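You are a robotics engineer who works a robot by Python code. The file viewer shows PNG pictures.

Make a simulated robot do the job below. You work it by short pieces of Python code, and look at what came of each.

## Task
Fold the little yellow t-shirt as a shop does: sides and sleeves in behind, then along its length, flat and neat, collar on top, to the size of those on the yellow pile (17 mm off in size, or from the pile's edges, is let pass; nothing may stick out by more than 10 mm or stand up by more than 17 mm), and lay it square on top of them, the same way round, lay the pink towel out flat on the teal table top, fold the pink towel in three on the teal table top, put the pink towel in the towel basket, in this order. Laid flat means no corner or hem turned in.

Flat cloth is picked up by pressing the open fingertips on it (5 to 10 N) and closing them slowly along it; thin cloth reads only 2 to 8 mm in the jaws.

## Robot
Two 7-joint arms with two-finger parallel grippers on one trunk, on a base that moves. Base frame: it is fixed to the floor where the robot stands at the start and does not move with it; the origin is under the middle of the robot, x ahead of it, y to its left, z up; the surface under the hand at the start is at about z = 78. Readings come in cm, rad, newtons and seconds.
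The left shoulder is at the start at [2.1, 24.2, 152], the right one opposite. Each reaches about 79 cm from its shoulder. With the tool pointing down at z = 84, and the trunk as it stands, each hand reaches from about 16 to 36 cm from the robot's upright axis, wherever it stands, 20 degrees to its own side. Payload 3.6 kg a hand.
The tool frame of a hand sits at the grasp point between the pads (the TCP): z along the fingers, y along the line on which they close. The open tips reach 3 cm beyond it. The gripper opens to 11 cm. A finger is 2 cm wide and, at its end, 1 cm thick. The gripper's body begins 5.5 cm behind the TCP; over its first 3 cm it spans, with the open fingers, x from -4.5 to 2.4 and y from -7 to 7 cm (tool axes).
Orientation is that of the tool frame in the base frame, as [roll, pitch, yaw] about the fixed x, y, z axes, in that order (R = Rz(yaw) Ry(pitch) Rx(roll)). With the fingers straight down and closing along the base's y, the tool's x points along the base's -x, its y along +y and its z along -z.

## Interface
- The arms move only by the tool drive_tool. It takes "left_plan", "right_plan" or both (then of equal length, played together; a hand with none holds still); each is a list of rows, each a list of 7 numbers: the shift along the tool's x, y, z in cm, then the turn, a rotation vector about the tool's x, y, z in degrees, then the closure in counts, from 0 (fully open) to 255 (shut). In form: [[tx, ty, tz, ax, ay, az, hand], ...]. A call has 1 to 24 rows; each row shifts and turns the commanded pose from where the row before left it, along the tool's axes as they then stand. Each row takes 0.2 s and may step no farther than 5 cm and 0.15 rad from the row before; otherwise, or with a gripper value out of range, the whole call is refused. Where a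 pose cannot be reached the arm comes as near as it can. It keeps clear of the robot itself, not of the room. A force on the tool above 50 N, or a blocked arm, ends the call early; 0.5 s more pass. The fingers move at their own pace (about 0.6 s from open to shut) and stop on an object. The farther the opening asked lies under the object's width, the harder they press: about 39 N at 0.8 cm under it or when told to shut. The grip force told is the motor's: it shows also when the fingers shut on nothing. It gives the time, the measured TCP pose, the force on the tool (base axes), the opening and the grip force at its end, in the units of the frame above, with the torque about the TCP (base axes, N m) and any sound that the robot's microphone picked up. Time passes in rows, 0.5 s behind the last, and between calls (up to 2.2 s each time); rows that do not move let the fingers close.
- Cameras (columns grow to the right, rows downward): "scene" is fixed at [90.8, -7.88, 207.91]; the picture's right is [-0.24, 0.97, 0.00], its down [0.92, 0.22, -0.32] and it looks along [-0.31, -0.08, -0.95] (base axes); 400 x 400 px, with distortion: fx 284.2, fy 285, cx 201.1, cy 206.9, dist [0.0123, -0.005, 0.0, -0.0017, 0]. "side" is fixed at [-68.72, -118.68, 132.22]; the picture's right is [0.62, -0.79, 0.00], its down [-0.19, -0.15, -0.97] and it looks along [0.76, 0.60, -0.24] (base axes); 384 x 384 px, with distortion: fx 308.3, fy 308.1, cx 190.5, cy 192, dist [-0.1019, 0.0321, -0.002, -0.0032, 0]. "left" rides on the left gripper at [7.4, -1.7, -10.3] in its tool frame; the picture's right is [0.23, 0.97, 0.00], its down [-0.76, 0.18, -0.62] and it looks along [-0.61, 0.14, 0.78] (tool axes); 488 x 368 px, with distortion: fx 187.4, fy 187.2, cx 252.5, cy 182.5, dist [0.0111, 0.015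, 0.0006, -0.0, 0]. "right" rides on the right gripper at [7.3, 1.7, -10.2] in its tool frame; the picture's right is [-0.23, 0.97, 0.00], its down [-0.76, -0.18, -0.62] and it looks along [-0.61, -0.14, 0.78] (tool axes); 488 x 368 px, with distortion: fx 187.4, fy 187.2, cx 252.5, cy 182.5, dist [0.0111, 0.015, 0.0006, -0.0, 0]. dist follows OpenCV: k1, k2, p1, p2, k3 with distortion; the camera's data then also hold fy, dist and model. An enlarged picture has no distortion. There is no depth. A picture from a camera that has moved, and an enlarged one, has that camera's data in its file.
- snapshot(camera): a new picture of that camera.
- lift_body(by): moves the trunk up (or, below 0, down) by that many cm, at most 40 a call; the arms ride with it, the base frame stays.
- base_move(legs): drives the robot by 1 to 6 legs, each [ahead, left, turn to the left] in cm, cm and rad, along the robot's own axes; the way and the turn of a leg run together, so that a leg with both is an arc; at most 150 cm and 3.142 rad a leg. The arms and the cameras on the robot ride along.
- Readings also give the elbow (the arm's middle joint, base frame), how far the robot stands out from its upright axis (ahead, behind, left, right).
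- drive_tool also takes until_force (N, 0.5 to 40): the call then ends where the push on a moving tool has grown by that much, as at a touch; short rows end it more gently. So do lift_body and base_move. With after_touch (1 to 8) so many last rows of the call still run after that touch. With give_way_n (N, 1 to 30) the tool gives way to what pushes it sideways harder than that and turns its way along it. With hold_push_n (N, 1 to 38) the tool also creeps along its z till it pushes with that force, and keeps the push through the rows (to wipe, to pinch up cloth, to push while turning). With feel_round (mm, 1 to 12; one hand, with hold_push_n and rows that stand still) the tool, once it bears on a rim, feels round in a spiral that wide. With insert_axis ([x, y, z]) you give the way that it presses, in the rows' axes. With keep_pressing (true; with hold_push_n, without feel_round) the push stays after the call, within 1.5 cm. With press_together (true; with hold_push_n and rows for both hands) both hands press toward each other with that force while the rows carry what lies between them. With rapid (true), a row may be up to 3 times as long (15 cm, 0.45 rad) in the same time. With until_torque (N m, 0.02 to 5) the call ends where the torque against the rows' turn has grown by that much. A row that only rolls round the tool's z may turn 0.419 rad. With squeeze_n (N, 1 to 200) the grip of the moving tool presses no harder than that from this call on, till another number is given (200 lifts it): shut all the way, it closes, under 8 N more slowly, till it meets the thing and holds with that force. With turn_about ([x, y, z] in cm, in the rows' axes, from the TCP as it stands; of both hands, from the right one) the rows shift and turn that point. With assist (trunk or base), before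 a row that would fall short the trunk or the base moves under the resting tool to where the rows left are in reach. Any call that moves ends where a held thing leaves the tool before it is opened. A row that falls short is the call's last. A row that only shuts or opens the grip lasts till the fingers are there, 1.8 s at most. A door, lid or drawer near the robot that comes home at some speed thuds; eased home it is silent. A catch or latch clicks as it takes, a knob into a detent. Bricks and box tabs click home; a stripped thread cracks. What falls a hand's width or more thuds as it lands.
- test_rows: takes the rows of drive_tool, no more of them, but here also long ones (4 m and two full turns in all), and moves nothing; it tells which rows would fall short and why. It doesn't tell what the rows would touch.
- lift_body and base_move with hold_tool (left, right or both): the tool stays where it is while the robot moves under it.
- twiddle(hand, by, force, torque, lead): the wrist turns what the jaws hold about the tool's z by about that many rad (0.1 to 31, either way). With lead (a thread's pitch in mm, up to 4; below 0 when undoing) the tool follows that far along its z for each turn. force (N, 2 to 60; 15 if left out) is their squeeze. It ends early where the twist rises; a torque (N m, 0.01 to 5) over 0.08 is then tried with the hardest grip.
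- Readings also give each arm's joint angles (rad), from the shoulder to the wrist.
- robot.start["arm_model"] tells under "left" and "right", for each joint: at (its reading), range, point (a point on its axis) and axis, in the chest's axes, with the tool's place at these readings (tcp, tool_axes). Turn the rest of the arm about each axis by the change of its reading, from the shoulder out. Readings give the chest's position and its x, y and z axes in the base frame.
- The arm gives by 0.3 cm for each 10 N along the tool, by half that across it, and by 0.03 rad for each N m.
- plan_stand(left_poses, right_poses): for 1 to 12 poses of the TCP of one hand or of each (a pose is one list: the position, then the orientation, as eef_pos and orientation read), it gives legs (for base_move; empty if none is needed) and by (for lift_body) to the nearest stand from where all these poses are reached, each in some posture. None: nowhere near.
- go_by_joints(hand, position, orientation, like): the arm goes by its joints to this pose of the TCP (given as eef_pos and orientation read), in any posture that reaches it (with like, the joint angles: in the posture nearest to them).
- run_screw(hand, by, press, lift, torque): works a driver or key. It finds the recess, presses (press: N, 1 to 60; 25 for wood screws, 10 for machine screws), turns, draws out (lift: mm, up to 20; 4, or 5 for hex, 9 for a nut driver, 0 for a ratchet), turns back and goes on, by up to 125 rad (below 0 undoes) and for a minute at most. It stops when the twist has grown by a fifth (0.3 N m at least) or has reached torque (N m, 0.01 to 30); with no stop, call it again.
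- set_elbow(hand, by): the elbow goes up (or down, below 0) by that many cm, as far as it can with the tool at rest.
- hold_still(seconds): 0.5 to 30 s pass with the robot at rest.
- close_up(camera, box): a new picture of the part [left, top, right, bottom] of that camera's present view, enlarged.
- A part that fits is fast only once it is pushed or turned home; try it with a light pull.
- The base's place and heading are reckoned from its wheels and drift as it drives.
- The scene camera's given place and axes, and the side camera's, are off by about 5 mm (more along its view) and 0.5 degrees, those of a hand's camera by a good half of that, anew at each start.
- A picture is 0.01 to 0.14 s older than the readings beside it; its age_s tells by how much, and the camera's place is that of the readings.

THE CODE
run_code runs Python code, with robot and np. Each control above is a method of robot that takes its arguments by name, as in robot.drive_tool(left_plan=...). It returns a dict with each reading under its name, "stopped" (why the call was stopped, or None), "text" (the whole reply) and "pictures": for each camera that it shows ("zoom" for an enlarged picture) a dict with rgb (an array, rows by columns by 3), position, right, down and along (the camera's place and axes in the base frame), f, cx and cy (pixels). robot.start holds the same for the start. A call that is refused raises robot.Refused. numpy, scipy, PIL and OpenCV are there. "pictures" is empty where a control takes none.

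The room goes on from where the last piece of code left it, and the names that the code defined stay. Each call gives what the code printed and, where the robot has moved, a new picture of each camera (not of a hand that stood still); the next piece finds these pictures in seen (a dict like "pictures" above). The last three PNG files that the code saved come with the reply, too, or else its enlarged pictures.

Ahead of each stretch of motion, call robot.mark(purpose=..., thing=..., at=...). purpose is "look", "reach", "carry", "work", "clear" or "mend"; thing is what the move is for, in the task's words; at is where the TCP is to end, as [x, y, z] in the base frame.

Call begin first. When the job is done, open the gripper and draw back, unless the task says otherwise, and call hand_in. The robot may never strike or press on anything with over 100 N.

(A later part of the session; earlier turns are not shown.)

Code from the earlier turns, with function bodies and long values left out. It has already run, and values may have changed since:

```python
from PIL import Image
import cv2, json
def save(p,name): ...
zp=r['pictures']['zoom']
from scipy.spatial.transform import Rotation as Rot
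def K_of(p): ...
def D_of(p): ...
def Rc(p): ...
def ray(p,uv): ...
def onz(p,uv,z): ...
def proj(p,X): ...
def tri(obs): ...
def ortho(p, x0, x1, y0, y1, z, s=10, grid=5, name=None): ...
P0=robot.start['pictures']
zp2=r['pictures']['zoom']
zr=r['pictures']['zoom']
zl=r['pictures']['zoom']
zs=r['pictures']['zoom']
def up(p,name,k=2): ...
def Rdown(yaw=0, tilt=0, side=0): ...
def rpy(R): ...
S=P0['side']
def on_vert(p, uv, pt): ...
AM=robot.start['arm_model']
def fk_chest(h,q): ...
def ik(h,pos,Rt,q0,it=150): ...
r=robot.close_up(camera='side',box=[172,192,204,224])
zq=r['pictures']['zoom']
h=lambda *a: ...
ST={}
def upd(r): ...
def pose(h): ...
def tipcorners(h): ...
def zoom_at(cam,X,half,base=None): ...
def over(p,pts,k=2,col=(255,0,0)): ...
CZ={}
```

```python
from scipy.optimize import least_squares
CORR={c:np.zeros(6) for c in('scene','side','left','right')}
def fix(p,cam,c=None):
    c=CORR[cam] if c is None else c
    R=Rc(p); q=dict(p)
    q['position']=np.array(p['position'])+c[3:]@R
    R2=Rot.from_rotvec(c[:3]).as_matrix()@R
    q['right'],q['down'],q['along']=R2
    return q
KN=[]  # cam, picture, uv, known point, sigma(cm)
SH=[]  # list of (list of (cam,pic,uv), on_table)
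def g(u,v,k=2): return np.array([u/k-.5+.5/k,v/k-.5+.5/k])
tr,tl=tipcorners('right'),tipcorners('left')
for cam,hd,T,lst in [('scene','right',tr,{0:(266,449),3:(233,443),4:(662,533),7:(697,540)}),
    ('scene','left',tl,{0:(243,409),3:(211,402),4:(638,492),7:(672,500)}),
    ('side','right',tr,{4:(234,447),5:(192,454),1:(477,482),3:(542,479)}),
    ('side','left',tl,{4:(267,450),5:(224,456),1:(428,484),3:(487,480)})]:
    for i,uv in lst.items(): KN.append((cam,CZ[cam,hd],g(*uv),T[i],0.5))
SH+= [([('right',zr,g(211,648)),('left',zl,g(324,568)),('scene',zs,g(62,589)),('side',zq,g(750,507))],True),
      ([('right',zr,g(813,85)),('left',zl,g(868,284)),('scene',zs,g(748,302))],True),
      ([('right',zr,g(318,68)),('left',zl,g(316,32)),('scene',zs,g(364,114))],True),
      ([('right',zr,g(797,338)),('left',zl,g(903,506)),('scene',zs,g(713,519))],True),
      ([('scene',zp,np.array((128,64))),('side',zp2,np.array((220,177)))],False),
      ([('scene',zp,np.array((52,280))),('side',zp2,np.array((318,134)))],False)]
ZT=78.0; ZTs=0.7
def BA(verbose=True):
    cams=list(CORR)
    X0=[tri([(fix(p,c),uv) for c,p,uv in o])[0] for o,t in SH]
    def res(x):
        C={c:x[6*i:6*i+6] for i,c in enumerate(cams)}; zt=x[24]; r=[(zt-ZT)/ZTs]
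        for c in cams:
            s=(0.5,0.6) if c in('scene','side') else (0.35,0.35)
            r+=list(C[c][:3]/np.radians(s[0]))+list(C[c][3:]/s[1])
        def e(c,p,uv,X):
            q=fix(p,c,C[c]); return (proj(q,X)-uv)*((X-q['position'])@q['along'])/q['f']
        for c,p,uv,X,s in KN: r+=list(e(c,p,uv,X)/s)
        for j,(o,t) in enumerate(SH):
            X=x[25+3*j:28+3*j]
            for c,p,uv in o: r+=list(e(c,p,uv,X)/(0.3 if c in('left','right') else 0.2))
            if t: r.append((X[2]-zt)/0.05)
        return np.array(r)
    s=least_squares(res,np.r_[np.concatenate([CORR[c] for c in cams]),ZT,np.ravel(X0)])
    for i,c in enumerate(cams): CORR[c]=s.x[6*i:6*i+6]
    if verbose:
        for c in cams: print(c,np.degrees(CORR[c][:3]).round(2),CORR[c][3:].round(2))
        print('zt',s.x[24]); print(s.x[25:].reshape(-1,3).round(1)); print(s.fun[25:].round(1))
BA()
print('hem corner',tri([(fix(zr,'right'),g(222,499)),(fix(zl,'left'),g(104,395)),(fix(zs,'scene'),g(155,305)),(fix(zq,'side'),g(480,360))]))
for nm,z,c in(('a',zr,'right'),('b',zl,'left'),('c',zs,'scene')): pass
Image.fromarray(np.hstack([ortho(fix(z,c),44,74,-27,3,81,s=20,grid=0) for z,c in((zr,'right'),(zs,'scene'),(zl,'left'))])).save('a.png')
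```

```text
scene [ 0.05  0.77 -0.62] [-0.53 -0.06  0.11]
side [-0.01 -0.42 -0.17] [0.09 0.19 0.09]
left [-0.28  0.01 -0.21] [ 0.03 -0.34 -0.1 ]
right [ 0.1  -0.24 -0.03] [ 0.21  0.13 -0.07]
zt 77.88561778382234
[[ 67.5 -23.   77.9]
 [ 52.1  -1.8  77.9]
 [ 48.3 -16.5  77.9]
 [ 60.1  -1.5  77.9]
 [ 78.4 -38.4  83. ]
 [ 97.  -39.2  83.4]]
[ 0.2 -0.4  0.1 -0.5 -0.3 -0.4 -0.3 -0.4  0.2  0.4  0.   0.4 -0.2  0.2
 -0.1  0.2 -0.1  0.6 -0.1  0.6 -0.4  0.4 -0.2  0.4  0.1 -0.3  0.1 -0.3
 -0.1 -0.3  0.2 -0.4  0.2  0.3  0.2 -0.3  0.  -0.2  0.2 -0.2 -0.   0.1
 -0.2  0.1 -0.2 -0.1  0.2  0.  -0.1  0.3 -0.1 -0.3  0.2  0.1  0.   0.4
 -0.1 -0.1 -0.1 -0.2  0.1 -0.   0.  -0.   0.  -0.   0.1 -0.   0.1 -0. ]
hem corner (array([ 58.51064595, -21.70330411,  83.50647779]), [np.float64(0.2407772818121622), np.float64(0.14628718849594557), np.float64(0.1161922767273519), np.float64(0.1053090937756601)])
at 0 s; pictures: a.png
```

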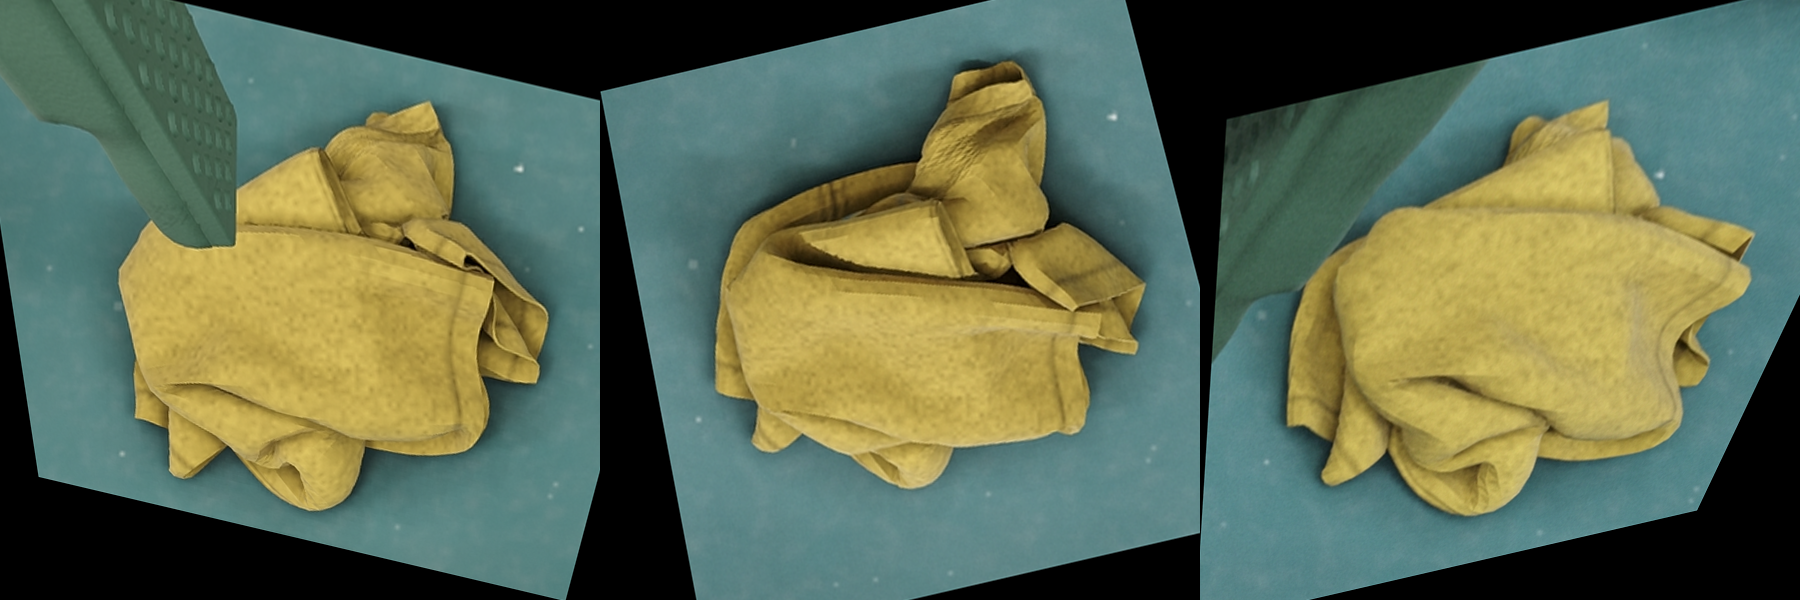

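```python
def zoom(cam,X,half):
    b=robot.snapshot(camera=cam)['pictures'][cam]
    return fix(zoom_at(cam,X,half,base=fix(b,cam)),cam)
z1=zoom('right',(65,-14,81),26); up(z1,'a.png',2)
z2=zoom('scene',(64,-12,81),17); up(z2,'b.png',2)
z3=zoom('side',(62,-12,82),12); up(z3,'c.png',2)
```

```text
at 0 s; pictures: a.png, b.png, c.png
```

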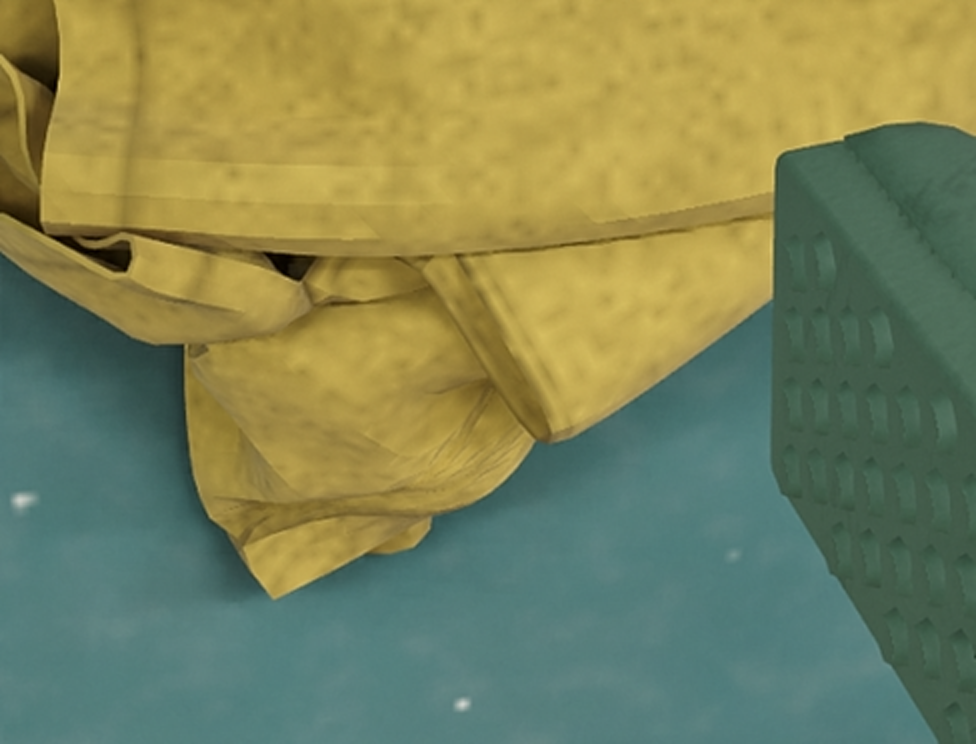

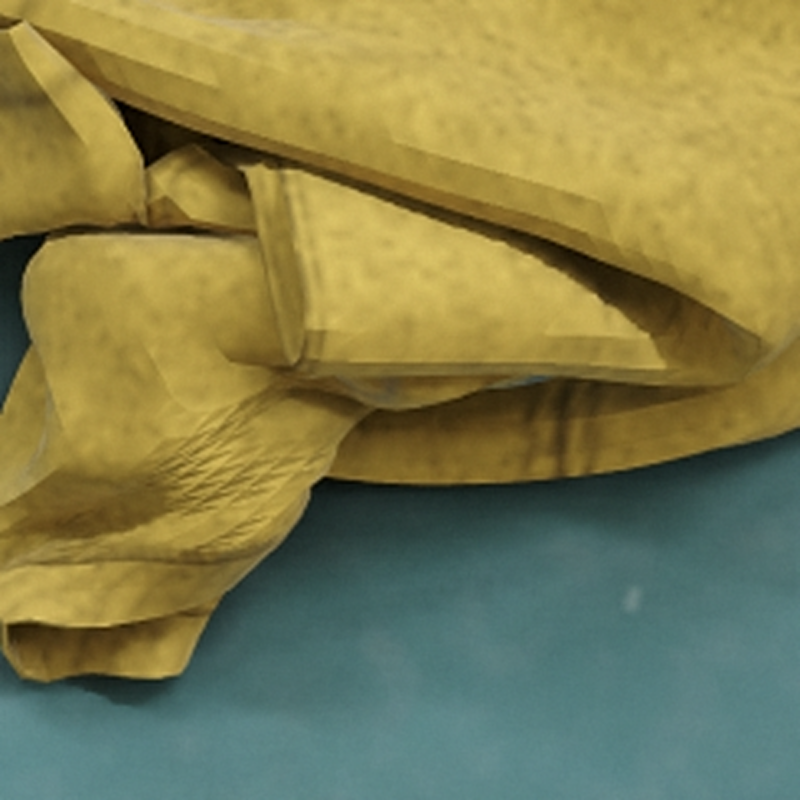

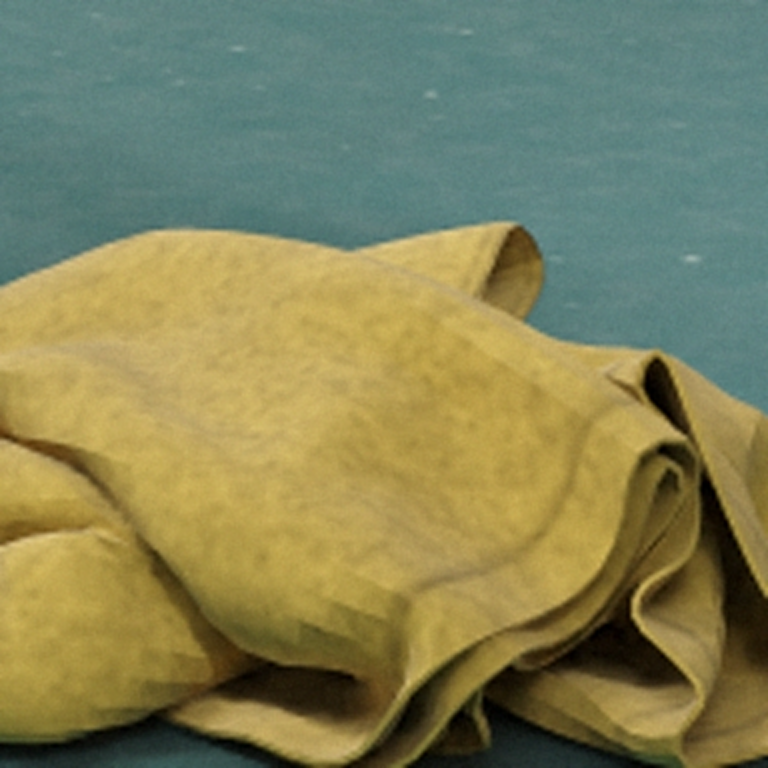

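```python
def brief(r):
    upd(r)
    s='stopped=%s t=%s'%(r.get('stopped'),r.get('time_s'))
    for hd in('left','right'):
        if hd+'_eef_pos' in r: s+='\n %s %s rpy %s F %s w %s gf %s'%(hd,r[hd+'_eef_pos'],np.degrees(r[hd+'_orientation']).round(0).tolist(),r[hd+'_ft_force'],r[hd+'_width'],r[hd+'_gripper_force'])
    print(s)
robot.mark(purpose='reach',thing='yellow t-shirt',at=[68,-17,81])
r=robot.base_move(legs=[[17,-7,0]]); upd(r); print(r['text'])
r=robot.lift_body(by=-22); upd(r); print(r['text'])
```

```text
time_s: 4.1
left_eef_pos: [60.99, 11.8, 109.31]
left_orientation: [-3.14, 0.009, 3.138]
left_ft_force: [-0.1, 0.0, 0.1]
left_moment: [0.0, -0.01, 0.0]
left_width: 11.01
left_gripper_force: 0.1
left_joint angles: [0.323, -0.089, -0.061, 1.518, 0.787, -2.318, 0.922]
left_elbow: [32.4, 14.01, 123.42]
right_eef_pos: [63.81, -31.56, 115.95]
right_orientation: [-3.136, -0.007, 3.133]
right_ft_force: [-0.1, -0.3, 0.2]
right_moment: [0.04, -0.03, 0.0]
right_width: 11.01
right_gripper_force: 0.1
right_joint angles: [0.49, -0.152, 0.173, 1.527, 1.812, 2.632, 1.874]
right_elbow: [36.8, -27.19, 126.0]
trunk travel left (down, up): [-63.3, 13.0]
robot x, y, heading: [17.7, -7.35, 0.001]
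stands out: [52.0, 33.0, 30.0, 31.0]
chest position: [17.84, -7.13, 152.0]
chest axes: [[1.0, -0.0041, -0.0037], [0.0041, 1.0, -0.0004], [0.0037, 0.0004, 1.0]]
time_s: 7.3
left_eef_pos: [61.06, 11.76, 87.39]
left_orientation: [-3.14, 0.009, 3.138]
left_ft_force: [0.1, -0.1, -0.2]
left_moment: [0.01, 0.01, 0.01]
left_width: 11.01
left_gripper_force: 0.0
left_joint angles: [0.312, -0.112, -0.045, 1.623, 0.794, -2.375, 0.935]
left_elbow: [32.51, 13.41, 100.59]
right_eef_pos: [63.9, -31.56, 93.93]
right_orientation: [-3.136, -0.007, 3.133]
right_ft_force: [0.0, -0.3, -0.2]
right_moment: [0.04, 0.01, -0.01]
right_width: 11.01
right_gripper_force: 0.0
right_joint angles: [0.483, -0.138, 0.14, 1.635, 1.724, 2.763, 1.773]
right_elbow: [37.21, -27.49, 102.8]
trunk travel left (down, up): [-41.3, 35.0]
robot x, y, heading: [17.69, -7.35, 0.001]
stands out: [52.0, 33.0, 30.0, 31.0]
chest position: [20.04, -7.15, 130.02]
chest axes: [[0.9979, -0.0041, -0.0651], [0.0041, 1.0, -0.0001], [0.0651, -0.0002, 0.9979]]
at 7 s; pictures: scene, right, left, side
```

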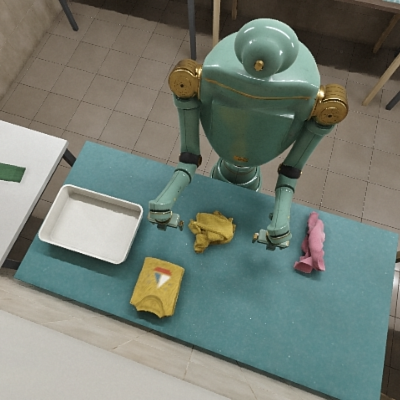

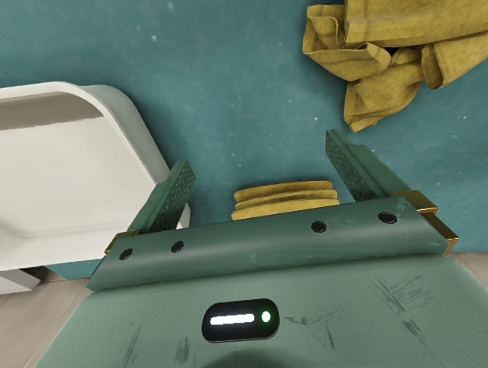

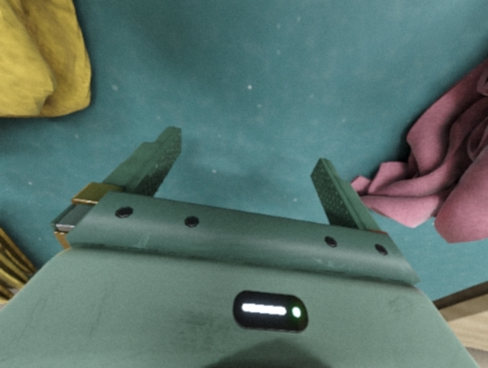

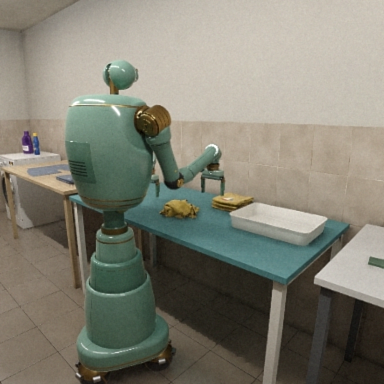

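```python
zr2=zoom('right',(65,-16,81),70); up(zr2,'a.png',2)
R1=fix(seen['right'],'right'); L1=fix(seen['left'],'left')
print(onz(R1,(319,119),77.9))
zsA=fix(P0['scene'],'scene')
zA=zoom('scene',(66,-18,78),35)
Image.fromarray(np.hstack([ortho(z,55,80,-32,-7,77.9,s=24,grid=0) for z in(R1,zA)])).save('b.png')
print(tri([(zr2,g(0,0))]*1+[(zr2,g(1,1))])[0] if 0 else '')
```

```text
[ 67.9518616 -22.6541898  77.9      ]
at 7 s; pictures: a.png, b.png
```

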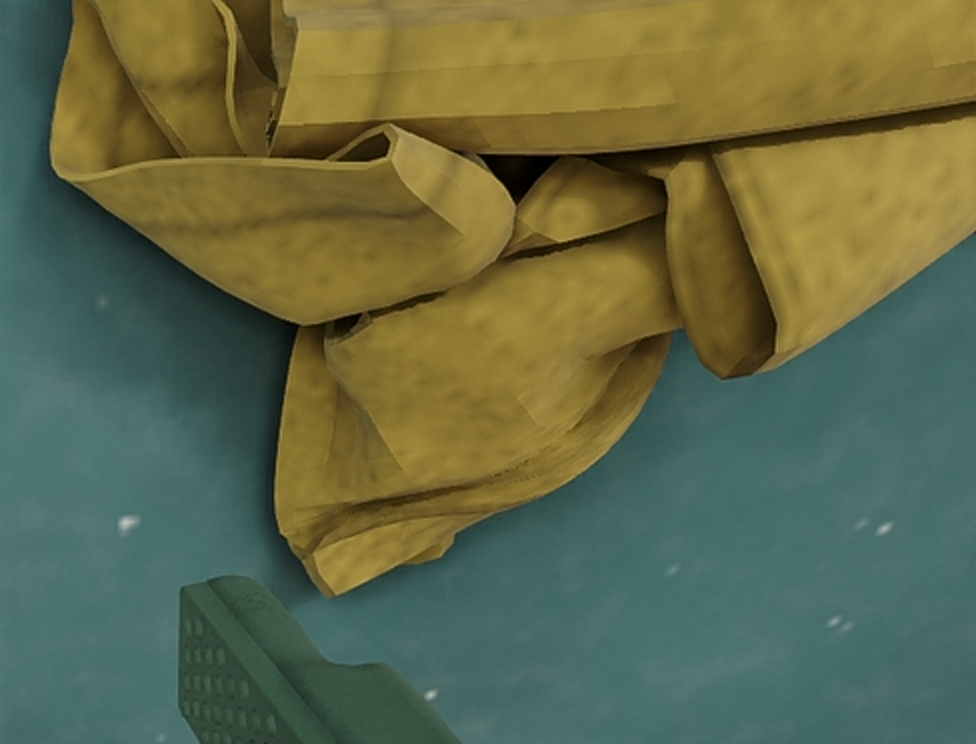

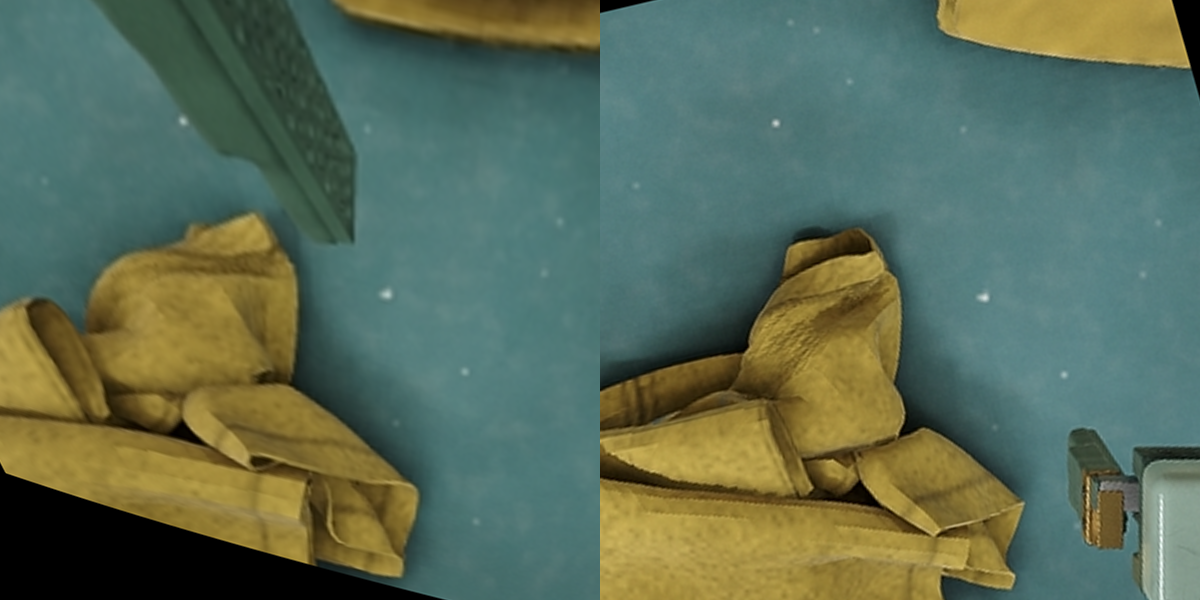

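```python
from scipy.interpolate import PchipInterpolator
from scipy.spatial.transform import Slerp
GR={'left':0,'right':0}
def cnt(w): return int(np.clip(round(255*(1-w/11.0)),0,255))
def rows_from(h,poses,grips,start=None):
    p,R=start or pose(h); rows=[]
    for (p2,R2),gq in zip(poses,grips):
        rows.append(list(R.T@(p2-p))+list(np.degrees(Rot.from_matrix(R.T@R2).as_rotvec()))+[int(round(gq))]); p,R=p2,R2
    return [[float(x) for x in r[:6]]+[r[6]] for r in rows]
def build(paths,v=4.0,w=0.125,n=None,ease=0.2,start=None):
    W={}
    for hd,l in paths.items():
        p,R=(start or {}).get(hd) or pose(hd); gq=GR[hd]; L=[(p,R,gq)]
        for wp in l:
            wp=list(wp)+[None]*(3-len(wp))
            p=p if wp[0] is None else np.array(wp[0],float); R=R if wp[1] is None else wp[1]; gq=gq if wp[2] is None else wp[2]
            L.append((p,R,gq))
        W[hd]=L
    m=len(next(iter(W.values()))); cost=[]
    for i in range(1,m):
        cost.append(max([0.3]+[max(np.linalg.norm(L[i][0]-L[i-1][0])/v,Rot.from_matrix(L[i-1][1].T@L[i][1]).magnitude()/w) for L in W.values()]))
    kn=np.r_[0,np.cumsum(cost)]; N=n or max(2,int(np.ceil(kn[-1]/(1-ease))))
    while True:
        t=np.linspace(0,1,N*20+1); vel=np.clip(np.minimum(t,1-t)/max(ease,1e-6),0.15,1); s=np.r_[0,np.cumsum(vel[1:]+vel[:-1])]; s=(s/s[-1]*kn[-1])[20::20]; s[-1]=kn[-1]; s=np.clip(s,0,kn[-1])
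        out={};PO={}
        for hd,L in W.items():
            ps=PchipInterpolator(kn,np.array([x[0] for x in L]))(s); Rs=Slerp(kn,Rot.from_matrix([x[1] for x in L]))(s).as_matrix(); gs=np.interp(s,kn,[x[2] for x in L])
            PO[hd]=list(zip(ps,Rs)); out[hd]=rows_from(hd,PO[hd],gs,start=L[0][:2])
        if all(np.linalg.norm(r[:3])<4.97 and np.radians(np.linalg.norm(r[3:6]))<0.149 for o in out.values() for r in o): return out
        N+=1
def check(paths,**k):
    o=build(paths,**k); N=len(next(iter(o.values())))
    if N>24:
        def merge(rs):
            res=[]
            m=int(np.ceil(len(rs)/24))
            for i in range(0,len(rs),m):
                p=np.zeros(3);R=np.eye(3)
                for r in rs[i:i+m]: p=p+R@np.array(r[:3]); R=R@Rot.from_rotvec(np.radians(r[3:6])).as_matrix()
                res.append([float(x) for x in p]+[float(x) for x in np.degrees(Rot.from_matrix(R).as_rotvec())]+[r[6]])
            return res
        o={hd:merge(rs) for hd,rs in o.items()}
    t=robot.test_rows(**{hd+'_plan':rs for hd,rs in o.items()})['text']; print(N,'rows:',t); return t
def run_rows(o,quiet=False,**kw):
    N=len(next(iter(o.values()))); parts=int(np.ceil(N/24)); per=int(np.ceil(N/parts))
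    for i in range(0,N,per):
        r=robot.drive_tool(**{hd+'_plan':rs[i:i+per] for hd,rs in o.items()},**kw); upd(r)
        for hd,rs in o.items(): GR[hd]=rs[i:i+per][-1][6]
        extra=[l for l in r['text'].split('\n') if not any(l.startswith(x) for x in('time_s','left_','right_','trunk travel','robot x','stands out','chest '))]
        if extra: print('  >',' | '.join(extra))
        if r['stopped']: break
    if not quiet: brief(r)
    return r
def go(paths,v=4.0,w=0.125,n=None,ease=0.2,quiet=False,tail=None,**kw):
    o=build(paths,v=v,w=w,n=n,ease=ease)
    if tail:
        for hd in o:
            o[hd]+=[[0,0,0,0,0,0,int(c)] for c in (tail[hd] if isinstance(tail,dict) else tail)]
    return run_rows(o,quiet=quiet,**kw)
def grip(d,n=1,**kw):
    return run_rows({hd:[[0,0,0,0,0,0,int(round(GR[hd]+(c-GR[hd])*(i+1)/n))] for i in range(n)] for hd,c in d.items()},**kw)
print(tri([(zr2,g(328,597)),(z1,g(275,598))]))
print(tri([(zr2,g(328,597)),(fix(zq,'side'),g(645,367))]))
print(tri([(zr2,g(450,545)),(z1,g(428,530))]))
print(tri([(zr2,g(725,378)),(z1,g(545,442))]))
check({'right':[((67,-20,92),Rdown(0,8),cnt(8)),((68,-16.8,88),Rdown(0,10)),((68,-16.8,81.8),Rdown(0,10))]})
```

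```text
(array([ 70.53683058, -18.2108684 ,  78.7768311 ]), [np.float64(0.11382655260388388), np.float64(0.11382655260387657)])
(array([ 69.92292519, -18.42071433,  79.86350156]), [np.float64(0.2589905349928699), np.float64(0.2589905349928588)])
(array([ 70.20944527, -14.83000957,  77.90548025]), [np.float64(0.14628404714132337), np.float64(0.14628404714135135)])
(array([ 65.06866339, -13.54369113,  83.69263683]), [np.float64(0.08489532911260021), np.float64(0.08489532911260135)])
8 rows: every row is in reach
at 7 s; pictures: scene, side
```

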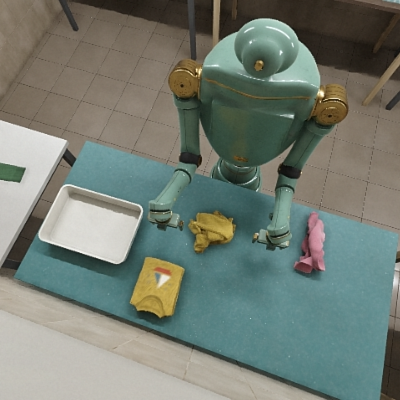

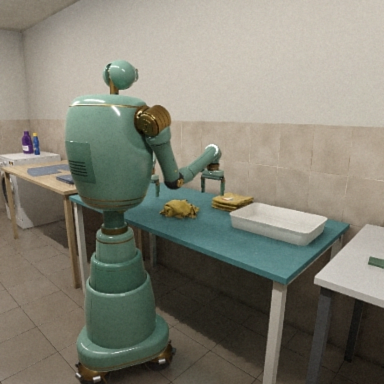

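```python
robot.mark(purpose='reach',thing='yellow t-shirt collar',at=[68.4,-16.8,81.2])
R=Rdown(0,4)
r=go({'right':[((68,-17.8,90),R,cnt(8)),((68.4,-16.8,85),R),((68.4,-16.8,81.25),R)]},v=3.5)
r=grip({'right':255},n=5)
```

```text
> right joints allow a turn about the tool's z of: [0.0, -6.109]
stopped=None t=9.9
 left [61.07, 11.8, 87.29] rpy [-180.0, 1.0, 180.0] F [-0.2, 0.2, 0.2] w 11.01 gf 0.1
 right [68.36, -16.76, 81.21] rpy [180.0, 4.0, 180.0] F [-0.2, 0.1, 0.0] w 7.98 gf 0.0
  > right joints allow a turn about the tool's z of: [0.0, -6.109]
stopped=None t=12.5
 left [61.07, 11.79, 87.29] rpy [-180.0, 1.0, 180.0] F [0.0, 0.0, 0.3] w 11.01 gf 0.0
 right [68.34, -16.84, 81.2] rpy [180.0, 4.0, -180.0] F [0.0, -0.2, -0.1] w 0.46 gf 38.9
at 13 s; pictures: scene, right, side
```

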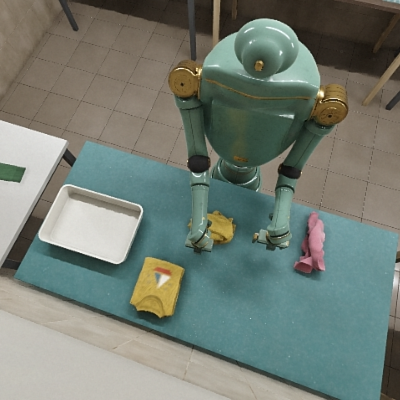

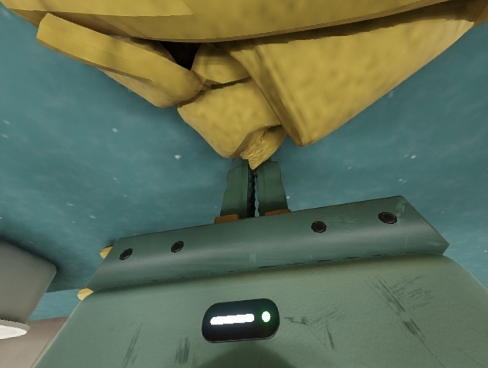

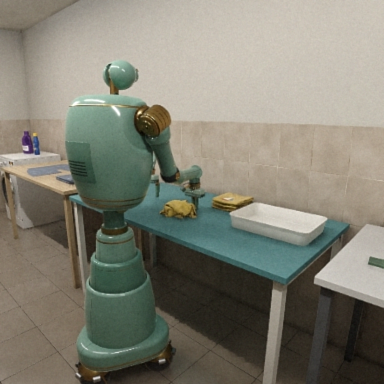

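```python
print(ST['right_joint angles'],ST['left_joint angles'],ST['chest position'],ST['chest axes'],ST['right_elbow'])
for t in (30,50,70):
    check({'right':[((67,-15,95),Rdown(0,12)),((62,-12,132),Rdown(0,t))]})
```

```text
[0.574, -0.251, -0.093, 0.965, 2.423, 1.731, 2.824] [0.312, -0.112, -0.044, 1.621, 0.794, -2.375, 0.935] [20.09, -7.15, 129.98] [[0.9978, -0.0041, -0.0657], [0.0041, 1.0, 0.0], [0.0657, -0.0002, 0.9978]] [39.19, -23.4, 105.01]
17 rows: right hand would fall short: row 12, 13, 14, 15, 16 (row 12: joint 6, 7 at its end (1 is at the shoulder); short by 3.9 cm and 0.035 rad; another posture of the arm reaches the last pose; with assist the robot looks for a place from which the rows are in reach)
17 rows: right hand would fall short: row 12, 13, 14, 15, 17 (row 12: joint 6, 7 at its end (1 is at the shoulder); short by 1.8 cm and 0.035 rad; another posture of the arm reaches the last pose; with assist the robot looks for a place from which the rows are in reach)
17 rows: every row is in reach
at 13 s; pictures: scene, side
```

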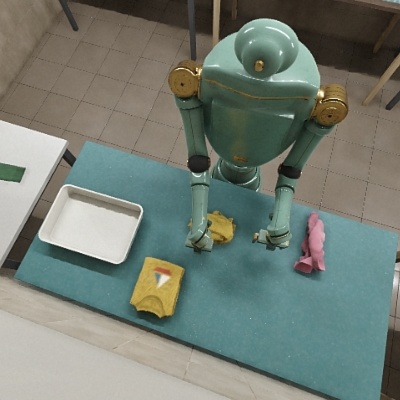

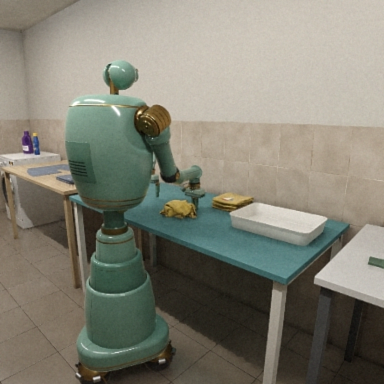

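```python
def Rdir(z,xh):
    z=np.array(z,float); z/=np.linalg.norm(z); x=np.array(xh,float); x-=z*(x@z); x/=np.linalg.norm(x)
    return np.c_[x,np.cross(z,x),z]
RL=Rdir((0.62,-0.76,-0.2),(0,0,-1))
RLm=Slerp([0,1],Rot.from_matrix([pose('left')[1],RL]))(0.25).as_matrix()
P={'right':[((67,-15.5,95),Rdown(0,16)),((63,-12,132),Rdown(0,70))],'left':[((58,12,94),RLm),((50,11,110),RL)]}
t=check(P,v=3.5)
if 'short' not in t:
    robot.mark(purpose='work',thing='yellow t-shirt',at=[63,-12,132])
    r=go(P,v=3.5); print(ST['right_joint angles'],ST['left_joint angles'])
```

```text
19 rows: every row is in reach
  > left joints allow a turn about the tool's z of: [1.571, -3.491] | right joints allow a turn about the tool's z of: [0.524, -5.236]
stopped=None t=17.2
 left [50.03, 10.95, 109.97] rpy [-179.0, 78.0, 131.0] F [0.0, -0.1, -0.2] w 11.01 gf 0.0
 right [62.8, -11.98, 132.02] rpy [180.0, 70.0, 180.0] F [-0.6, -0.1, -1.0] w 0.45 gf 38.6
[0.876, -0.267, -0.627, 2.25, 1.55, 2.646, 2.347] [-0.305, 0.058, 0.361, 2.513, 1.778, -1.543, -0.396]
at 17 s; pictures: scene, right, left, side
```

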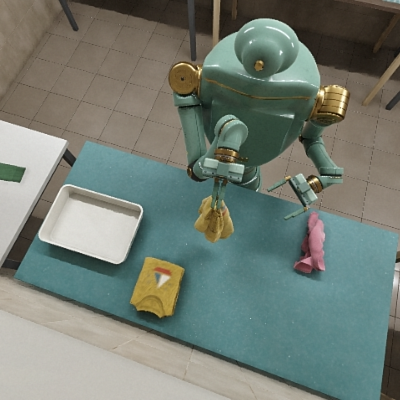

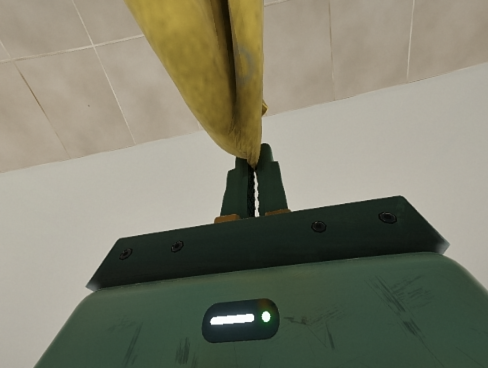

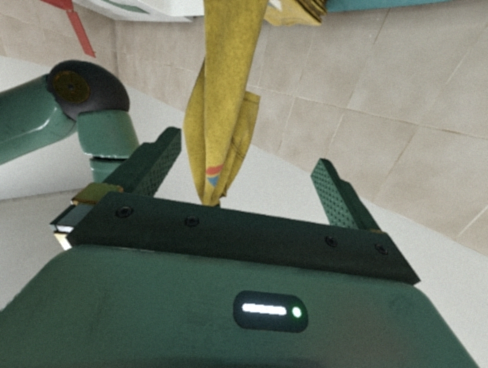

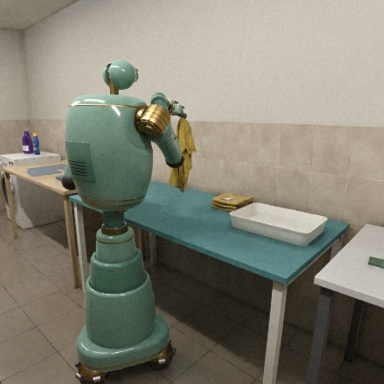

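```python
a=zoom('side',(65,-12,110),48); up(a,'a.png',2)
b=zoom('scene',(65,-12,115),33); up(b,'b.png',2)
c=fix(robot.close_up(camera='left',box=[110,40,330,215])['pictures']['zoom'],'left'); up(c['rgb'][::-1,::-1],'c.png',2)
```

```text
at 20 s; pictures: a.png, b.png, c.png
```

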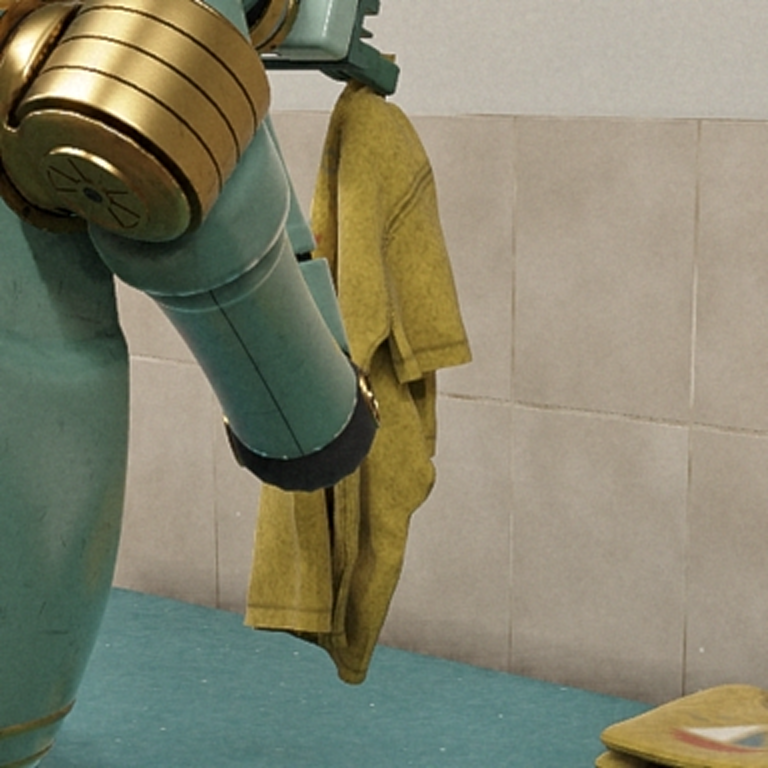

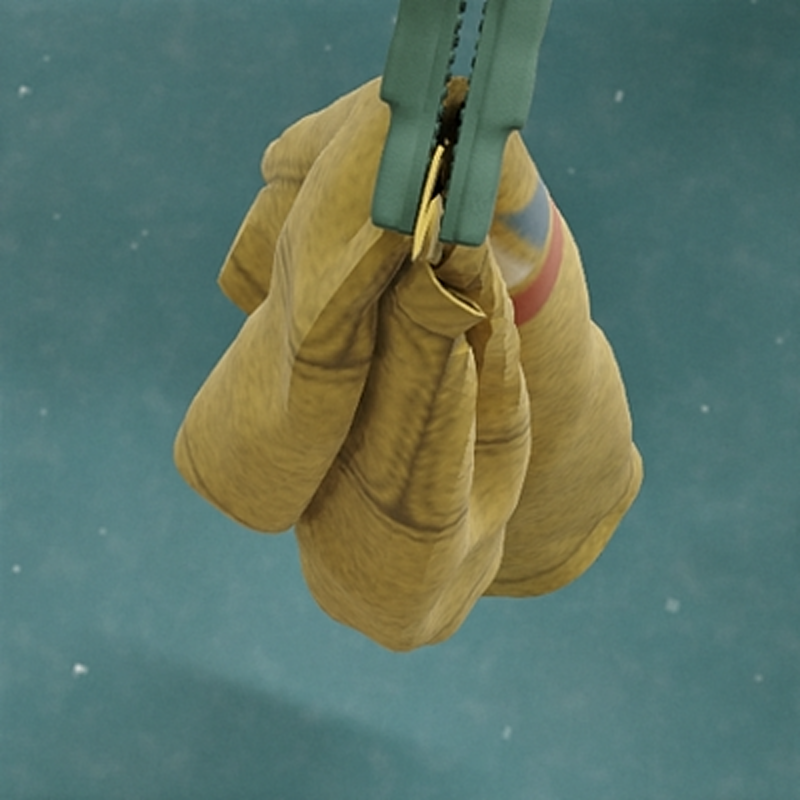

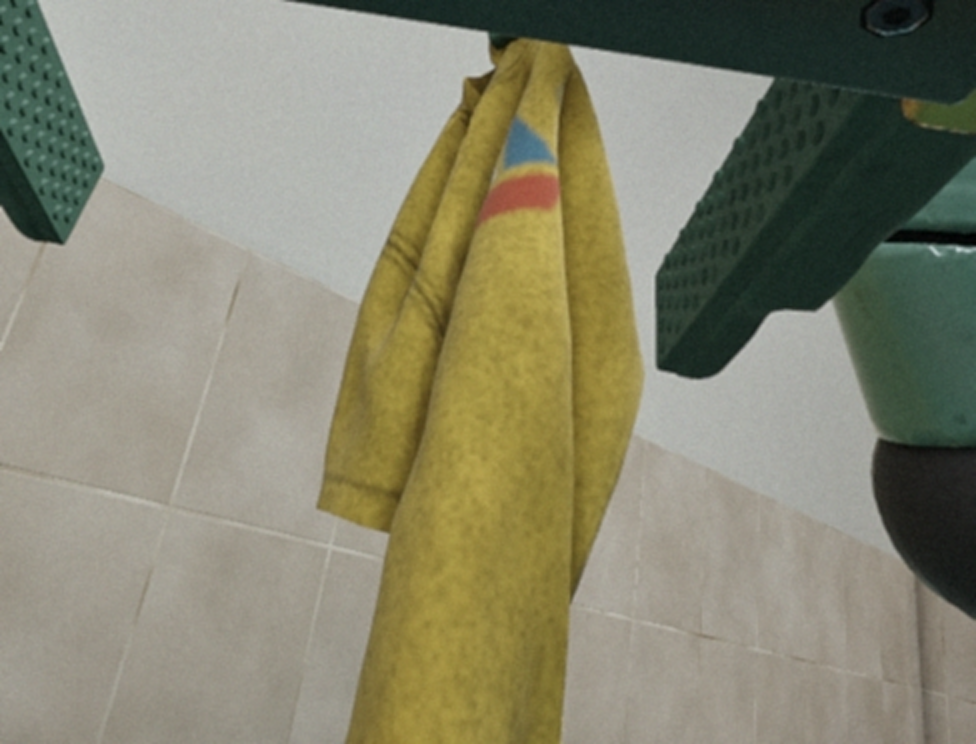

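```python
def gf(u,v,W=976,H=744): return g(W-1-u,H-1-v)
print('B seam',tri([(b,g(405,522)),(c,gf(390,238))]))
print('B seam2',tri([(b,g(500,437)),(c,gf(430,305))]))
print('B sleeve end',tri([(b,g(402,650)),(c,gf(318,507))]))
print('neck B',tri([(b,g(484,315)),(c,gf(465,78))]))
print('A seam',tri([(b,g(330,365)),(a,g(432,170))]))
print('A sleeve end',tri([(b,g(270,530)),(a,g(470,360))]))
for az in (60,75,90):
    d=(np.cos(np.radians(az)),np.sin(np.radians(az)),-0.3)
    P={'right':[((61,-10,132),Rdir(d,(0,0,-1)))],'left':[((59,13,117),Rdir((0.2,-1,-0.1),(0,0,-1)))]}
    check(P,v=3.5)
```

```text
B seam (array([ 69.32396691, -10.82415589, 118.74842896]), [np.float64(0.23486491695793174), np.float64(0.2348649169579277)])
B seam2 (array([ 64.92777321,  -9.15677693, 114.43850392]), [np.float64(0.2057814554765691), np.float64(0.20578145547657106)])
B sleeve end (array([ 69.85880614, -10.46663571, 105.25164149]), [np.float64(0.17672830797281608), np.float64(0.17672830797281952)])
neck B (array([ 65.82731812,  -9.94806778, 127.5110643 ]), [np.float64(0.0433689023244049), np.float64(0.04336890232441946)])
A seam (array([ 67.4560204 , -13.81555907, 125.12473266]), [np.float64(0.42152286725605004), np.float64(0.4215228672560605)])
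A sleeve end (array([ 69.07344527, -15.48013281, 112.04624745]), [np.float64(0.779080059061033), np.float64(0.7790800590610262)])
11 rows: every row is in reach
14 rows: every row is in reach
16 rows: right hand would fall short: row 14, 15 (row 14: joint 5, 6 at its end (1 is at the shoulder); short by 0.2 cm and 0.087 rad; another posture of the arm reaches the last pose; with assist the robot looks for a place from which the rows are in reach)
at 20 s; pictures: scene, side
```

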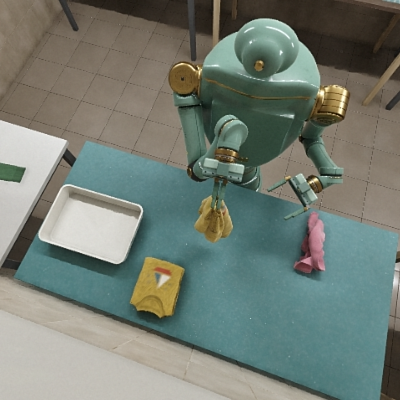

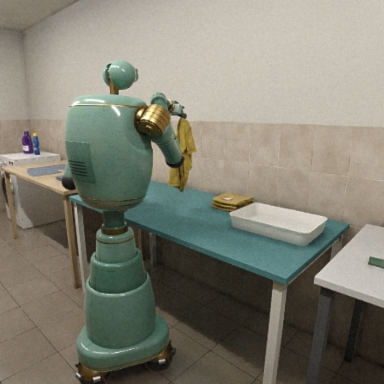

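```python
az=72; d=(np.cos(np.radians(az)),np.sin(np.radians(az)),-0.3)
RLg=Rdir((0.2,-1,-0.05),(0,0,-1))
P={'right':[((61,-10,132),Rdir(d,(0,0,-1)))],'left':[((59.3,9,119),RLg,cnt(6))]}
robot.mark(purpose='reach',thing='yellow t-shirt shoulder',at=[61.6,-2.5,119])
r=go(P,v=3.0,w=0.11); print(ST['right_joint angles'],ST['left_joint angles'])
r=upd(robot.hold_still(seconds=1.0))
b=zoom('scene',(62,-5,119),33); up(b,'b.png',2)
c=fix(robot.close_up(camera='left',box=[120,20,380,220])['pictures']['zoom'],'left'); up(c['rgb'][::-1,::-1],'c.png',2)
```

```text
> left joints allow a turn about the tool's z of: [3.491, -4.189] | right joints allow a turn about the tool's z of: [0.175, -4.538]
stopped=None t=23.4
 left [59.25, 8.98, 119.05] rpy [177.0, 87.0, 98.0] F [0.2, 0.3, -0.2] w 6.0 gf 0.0
 right [61.04, -10.04, 131.97] rpy [-180.0, 73.0, -108.0] F [-0.9, -0.3, -0.3] w 0.45 gf 38.6
[0.853, -0.374, 0.099, 2.122, 2.873, 2.7, 1.6] [0.323, 0.386, 0.106, 2.042, 2.283, -1.646, -0.318]
at 24 s; pictures: scene, right, left, side, b.png, c.png
```

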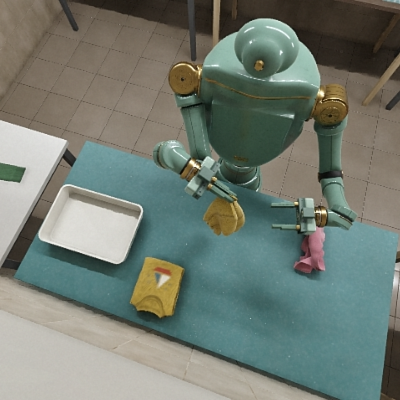

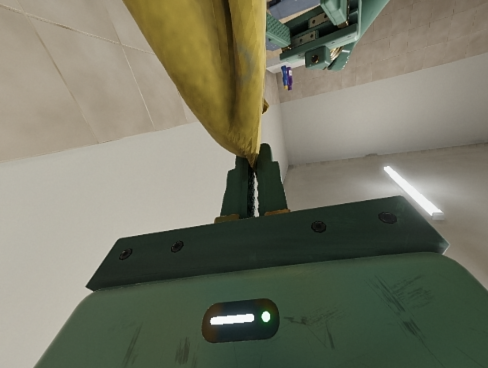

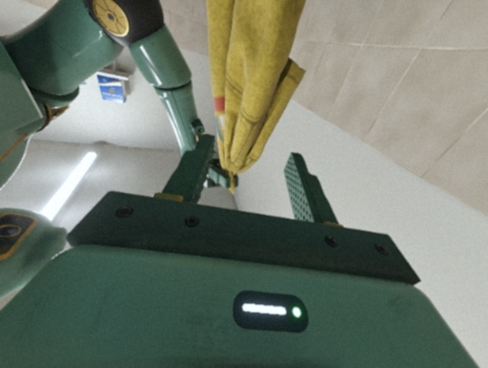

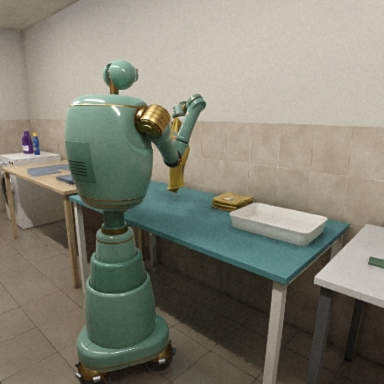

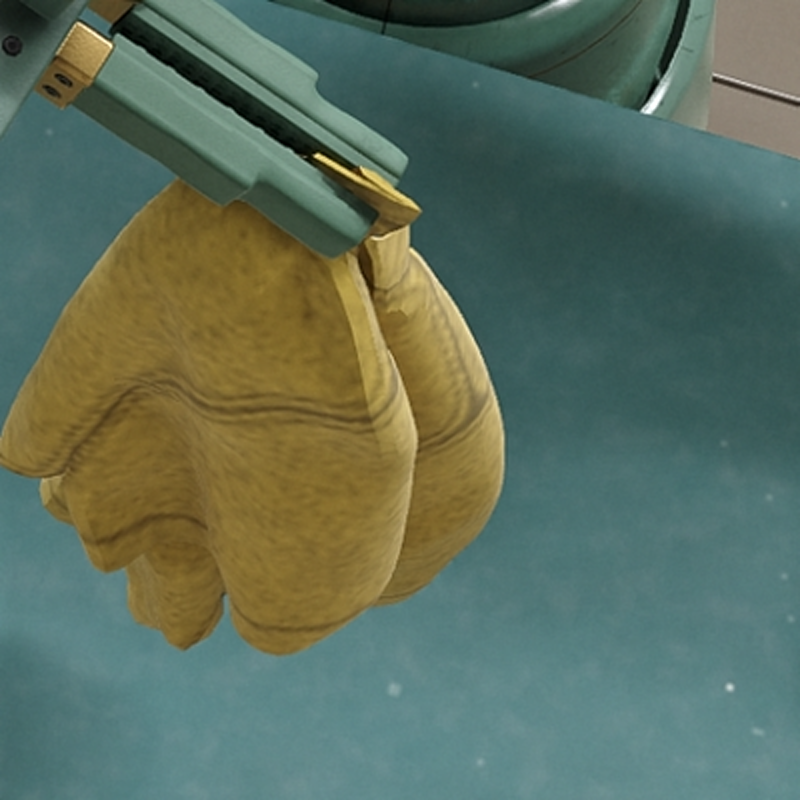

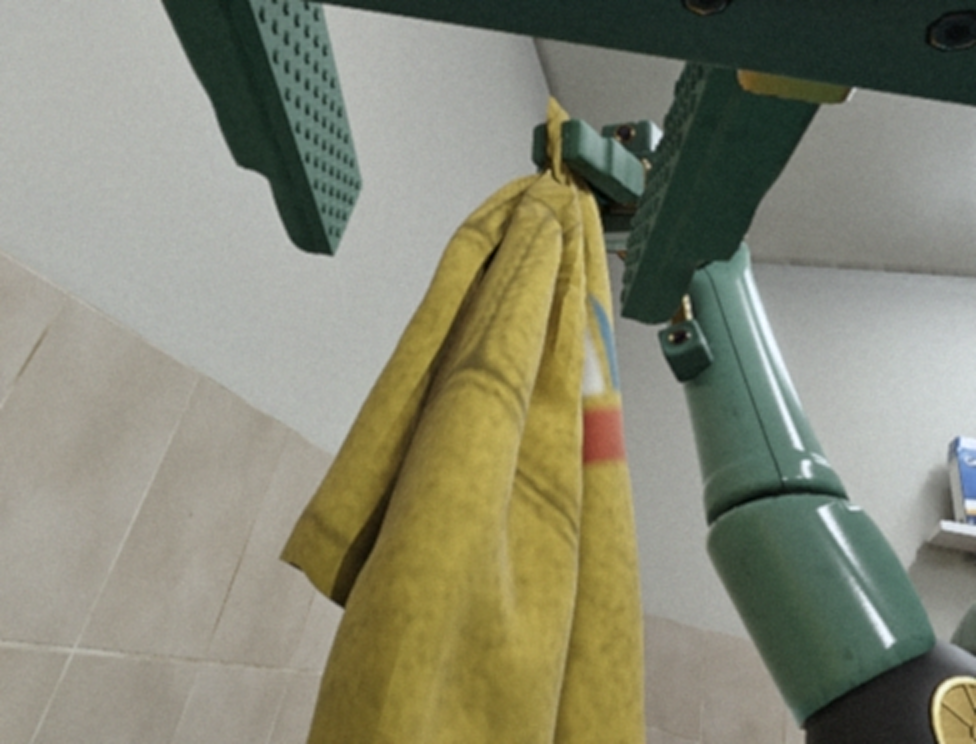

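```python
B,_=tri([(b,g(478,418)),(c,gf(474,368))]); print('B',B,_)
print('B seam +x side',tri([(b,g(425,448)),(c,gf(440,385))]))
print('A seam',tri([(b,g(395,420)),(c,gf(470,228))]))
print('A end',tri([(b,g(280,652)),(c,gf(281,556))]))
for nm,uv in (('B left sil',(432,392)),('B right sil',(526,405)),('A left sil',(395,365)),('front flute',(580,440))):
    d=ray(c,gf(*uv))[0]; o=c['position']
    print(nm,[(o+d*(y-o[1])/d[1]).round(1).tolist() for y in(-4,-5.5,-7)])
```

```text
B [ 61.81218942  -2.90166957 118.71703687] [np.float64(0.09292837130886314), np.float64(0.0929283713088412)]
B seam +x side (array([ 63.0197442 ,  -4.08372475, 118.37833814]), [np.float64(0.06727135765702365), np.float64(0.06727135765701349)])
A seam (array([ 64.19572545,  -5.33289106, 125.03913546]), [np.float64(0.27531632387791183), np.float64(0.2753163238779113)])
A end (array([ 67.94670965,  -6.6554507 , 112.59622034]), [np.float64(0.0022474926483045505), np.float64(0.0022474926482951856)])
B left sil [[63.3, -4.0, 118.1], [63.8, -5.5, 118.5], [64.3, -7.0, 118.9]]
B right sil [[60.1, -4.0, 118.2], [60.4, -5.5, 118.6], [60.7, -7.0, 119.0]]
A left sil [[64.8, -4.0, 118.8], [65.4, -5.5, 119.2], [66.1, -7.0, 119.6]]
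front flute [[58.2, -4.0, 117.4], [58.4, -5.5, 117.8], [58.6, -7.0, 118.1]]
at 24 s; pictures: none, as the robot has not moved
```

```python
robot.mark(purpose='reach',thing='yellow t-shirt shoulder',at=[61.4,-2.35,119])
r=go({'left':[((61.4,-2.35,119),RLg,cnt(4.8))]},v=3.0,tail=[170,200,230,255,255])
c=fix(robot.close_up(camera='left',box=[150,40,350,200])['pictures']['zoom'],'left'); up(c['rgb'][::-1,::-1],'c.png',2)
b=zoom('scene',(62,-5,119),33); up(b,'b.png',2)
```

```text
> left joints allow a turn about the tool's z of: [2.618, -4.363]
stopped=None t=37.0
 left [61.38, -2.35, 119.06] rpy [180.0, 87.0, 101.0] F [0.4, 0.2, 0.0] w 0.27 gf 11.2
 right [61.02, -10.02, 132.02] rpy [-180.0, 73.0, -108.0] F [-0.8, -0.5, -0.7] w 0.45 gf 39.0
at 37 s; pictures: scene, left, side, c.png, b.png
```

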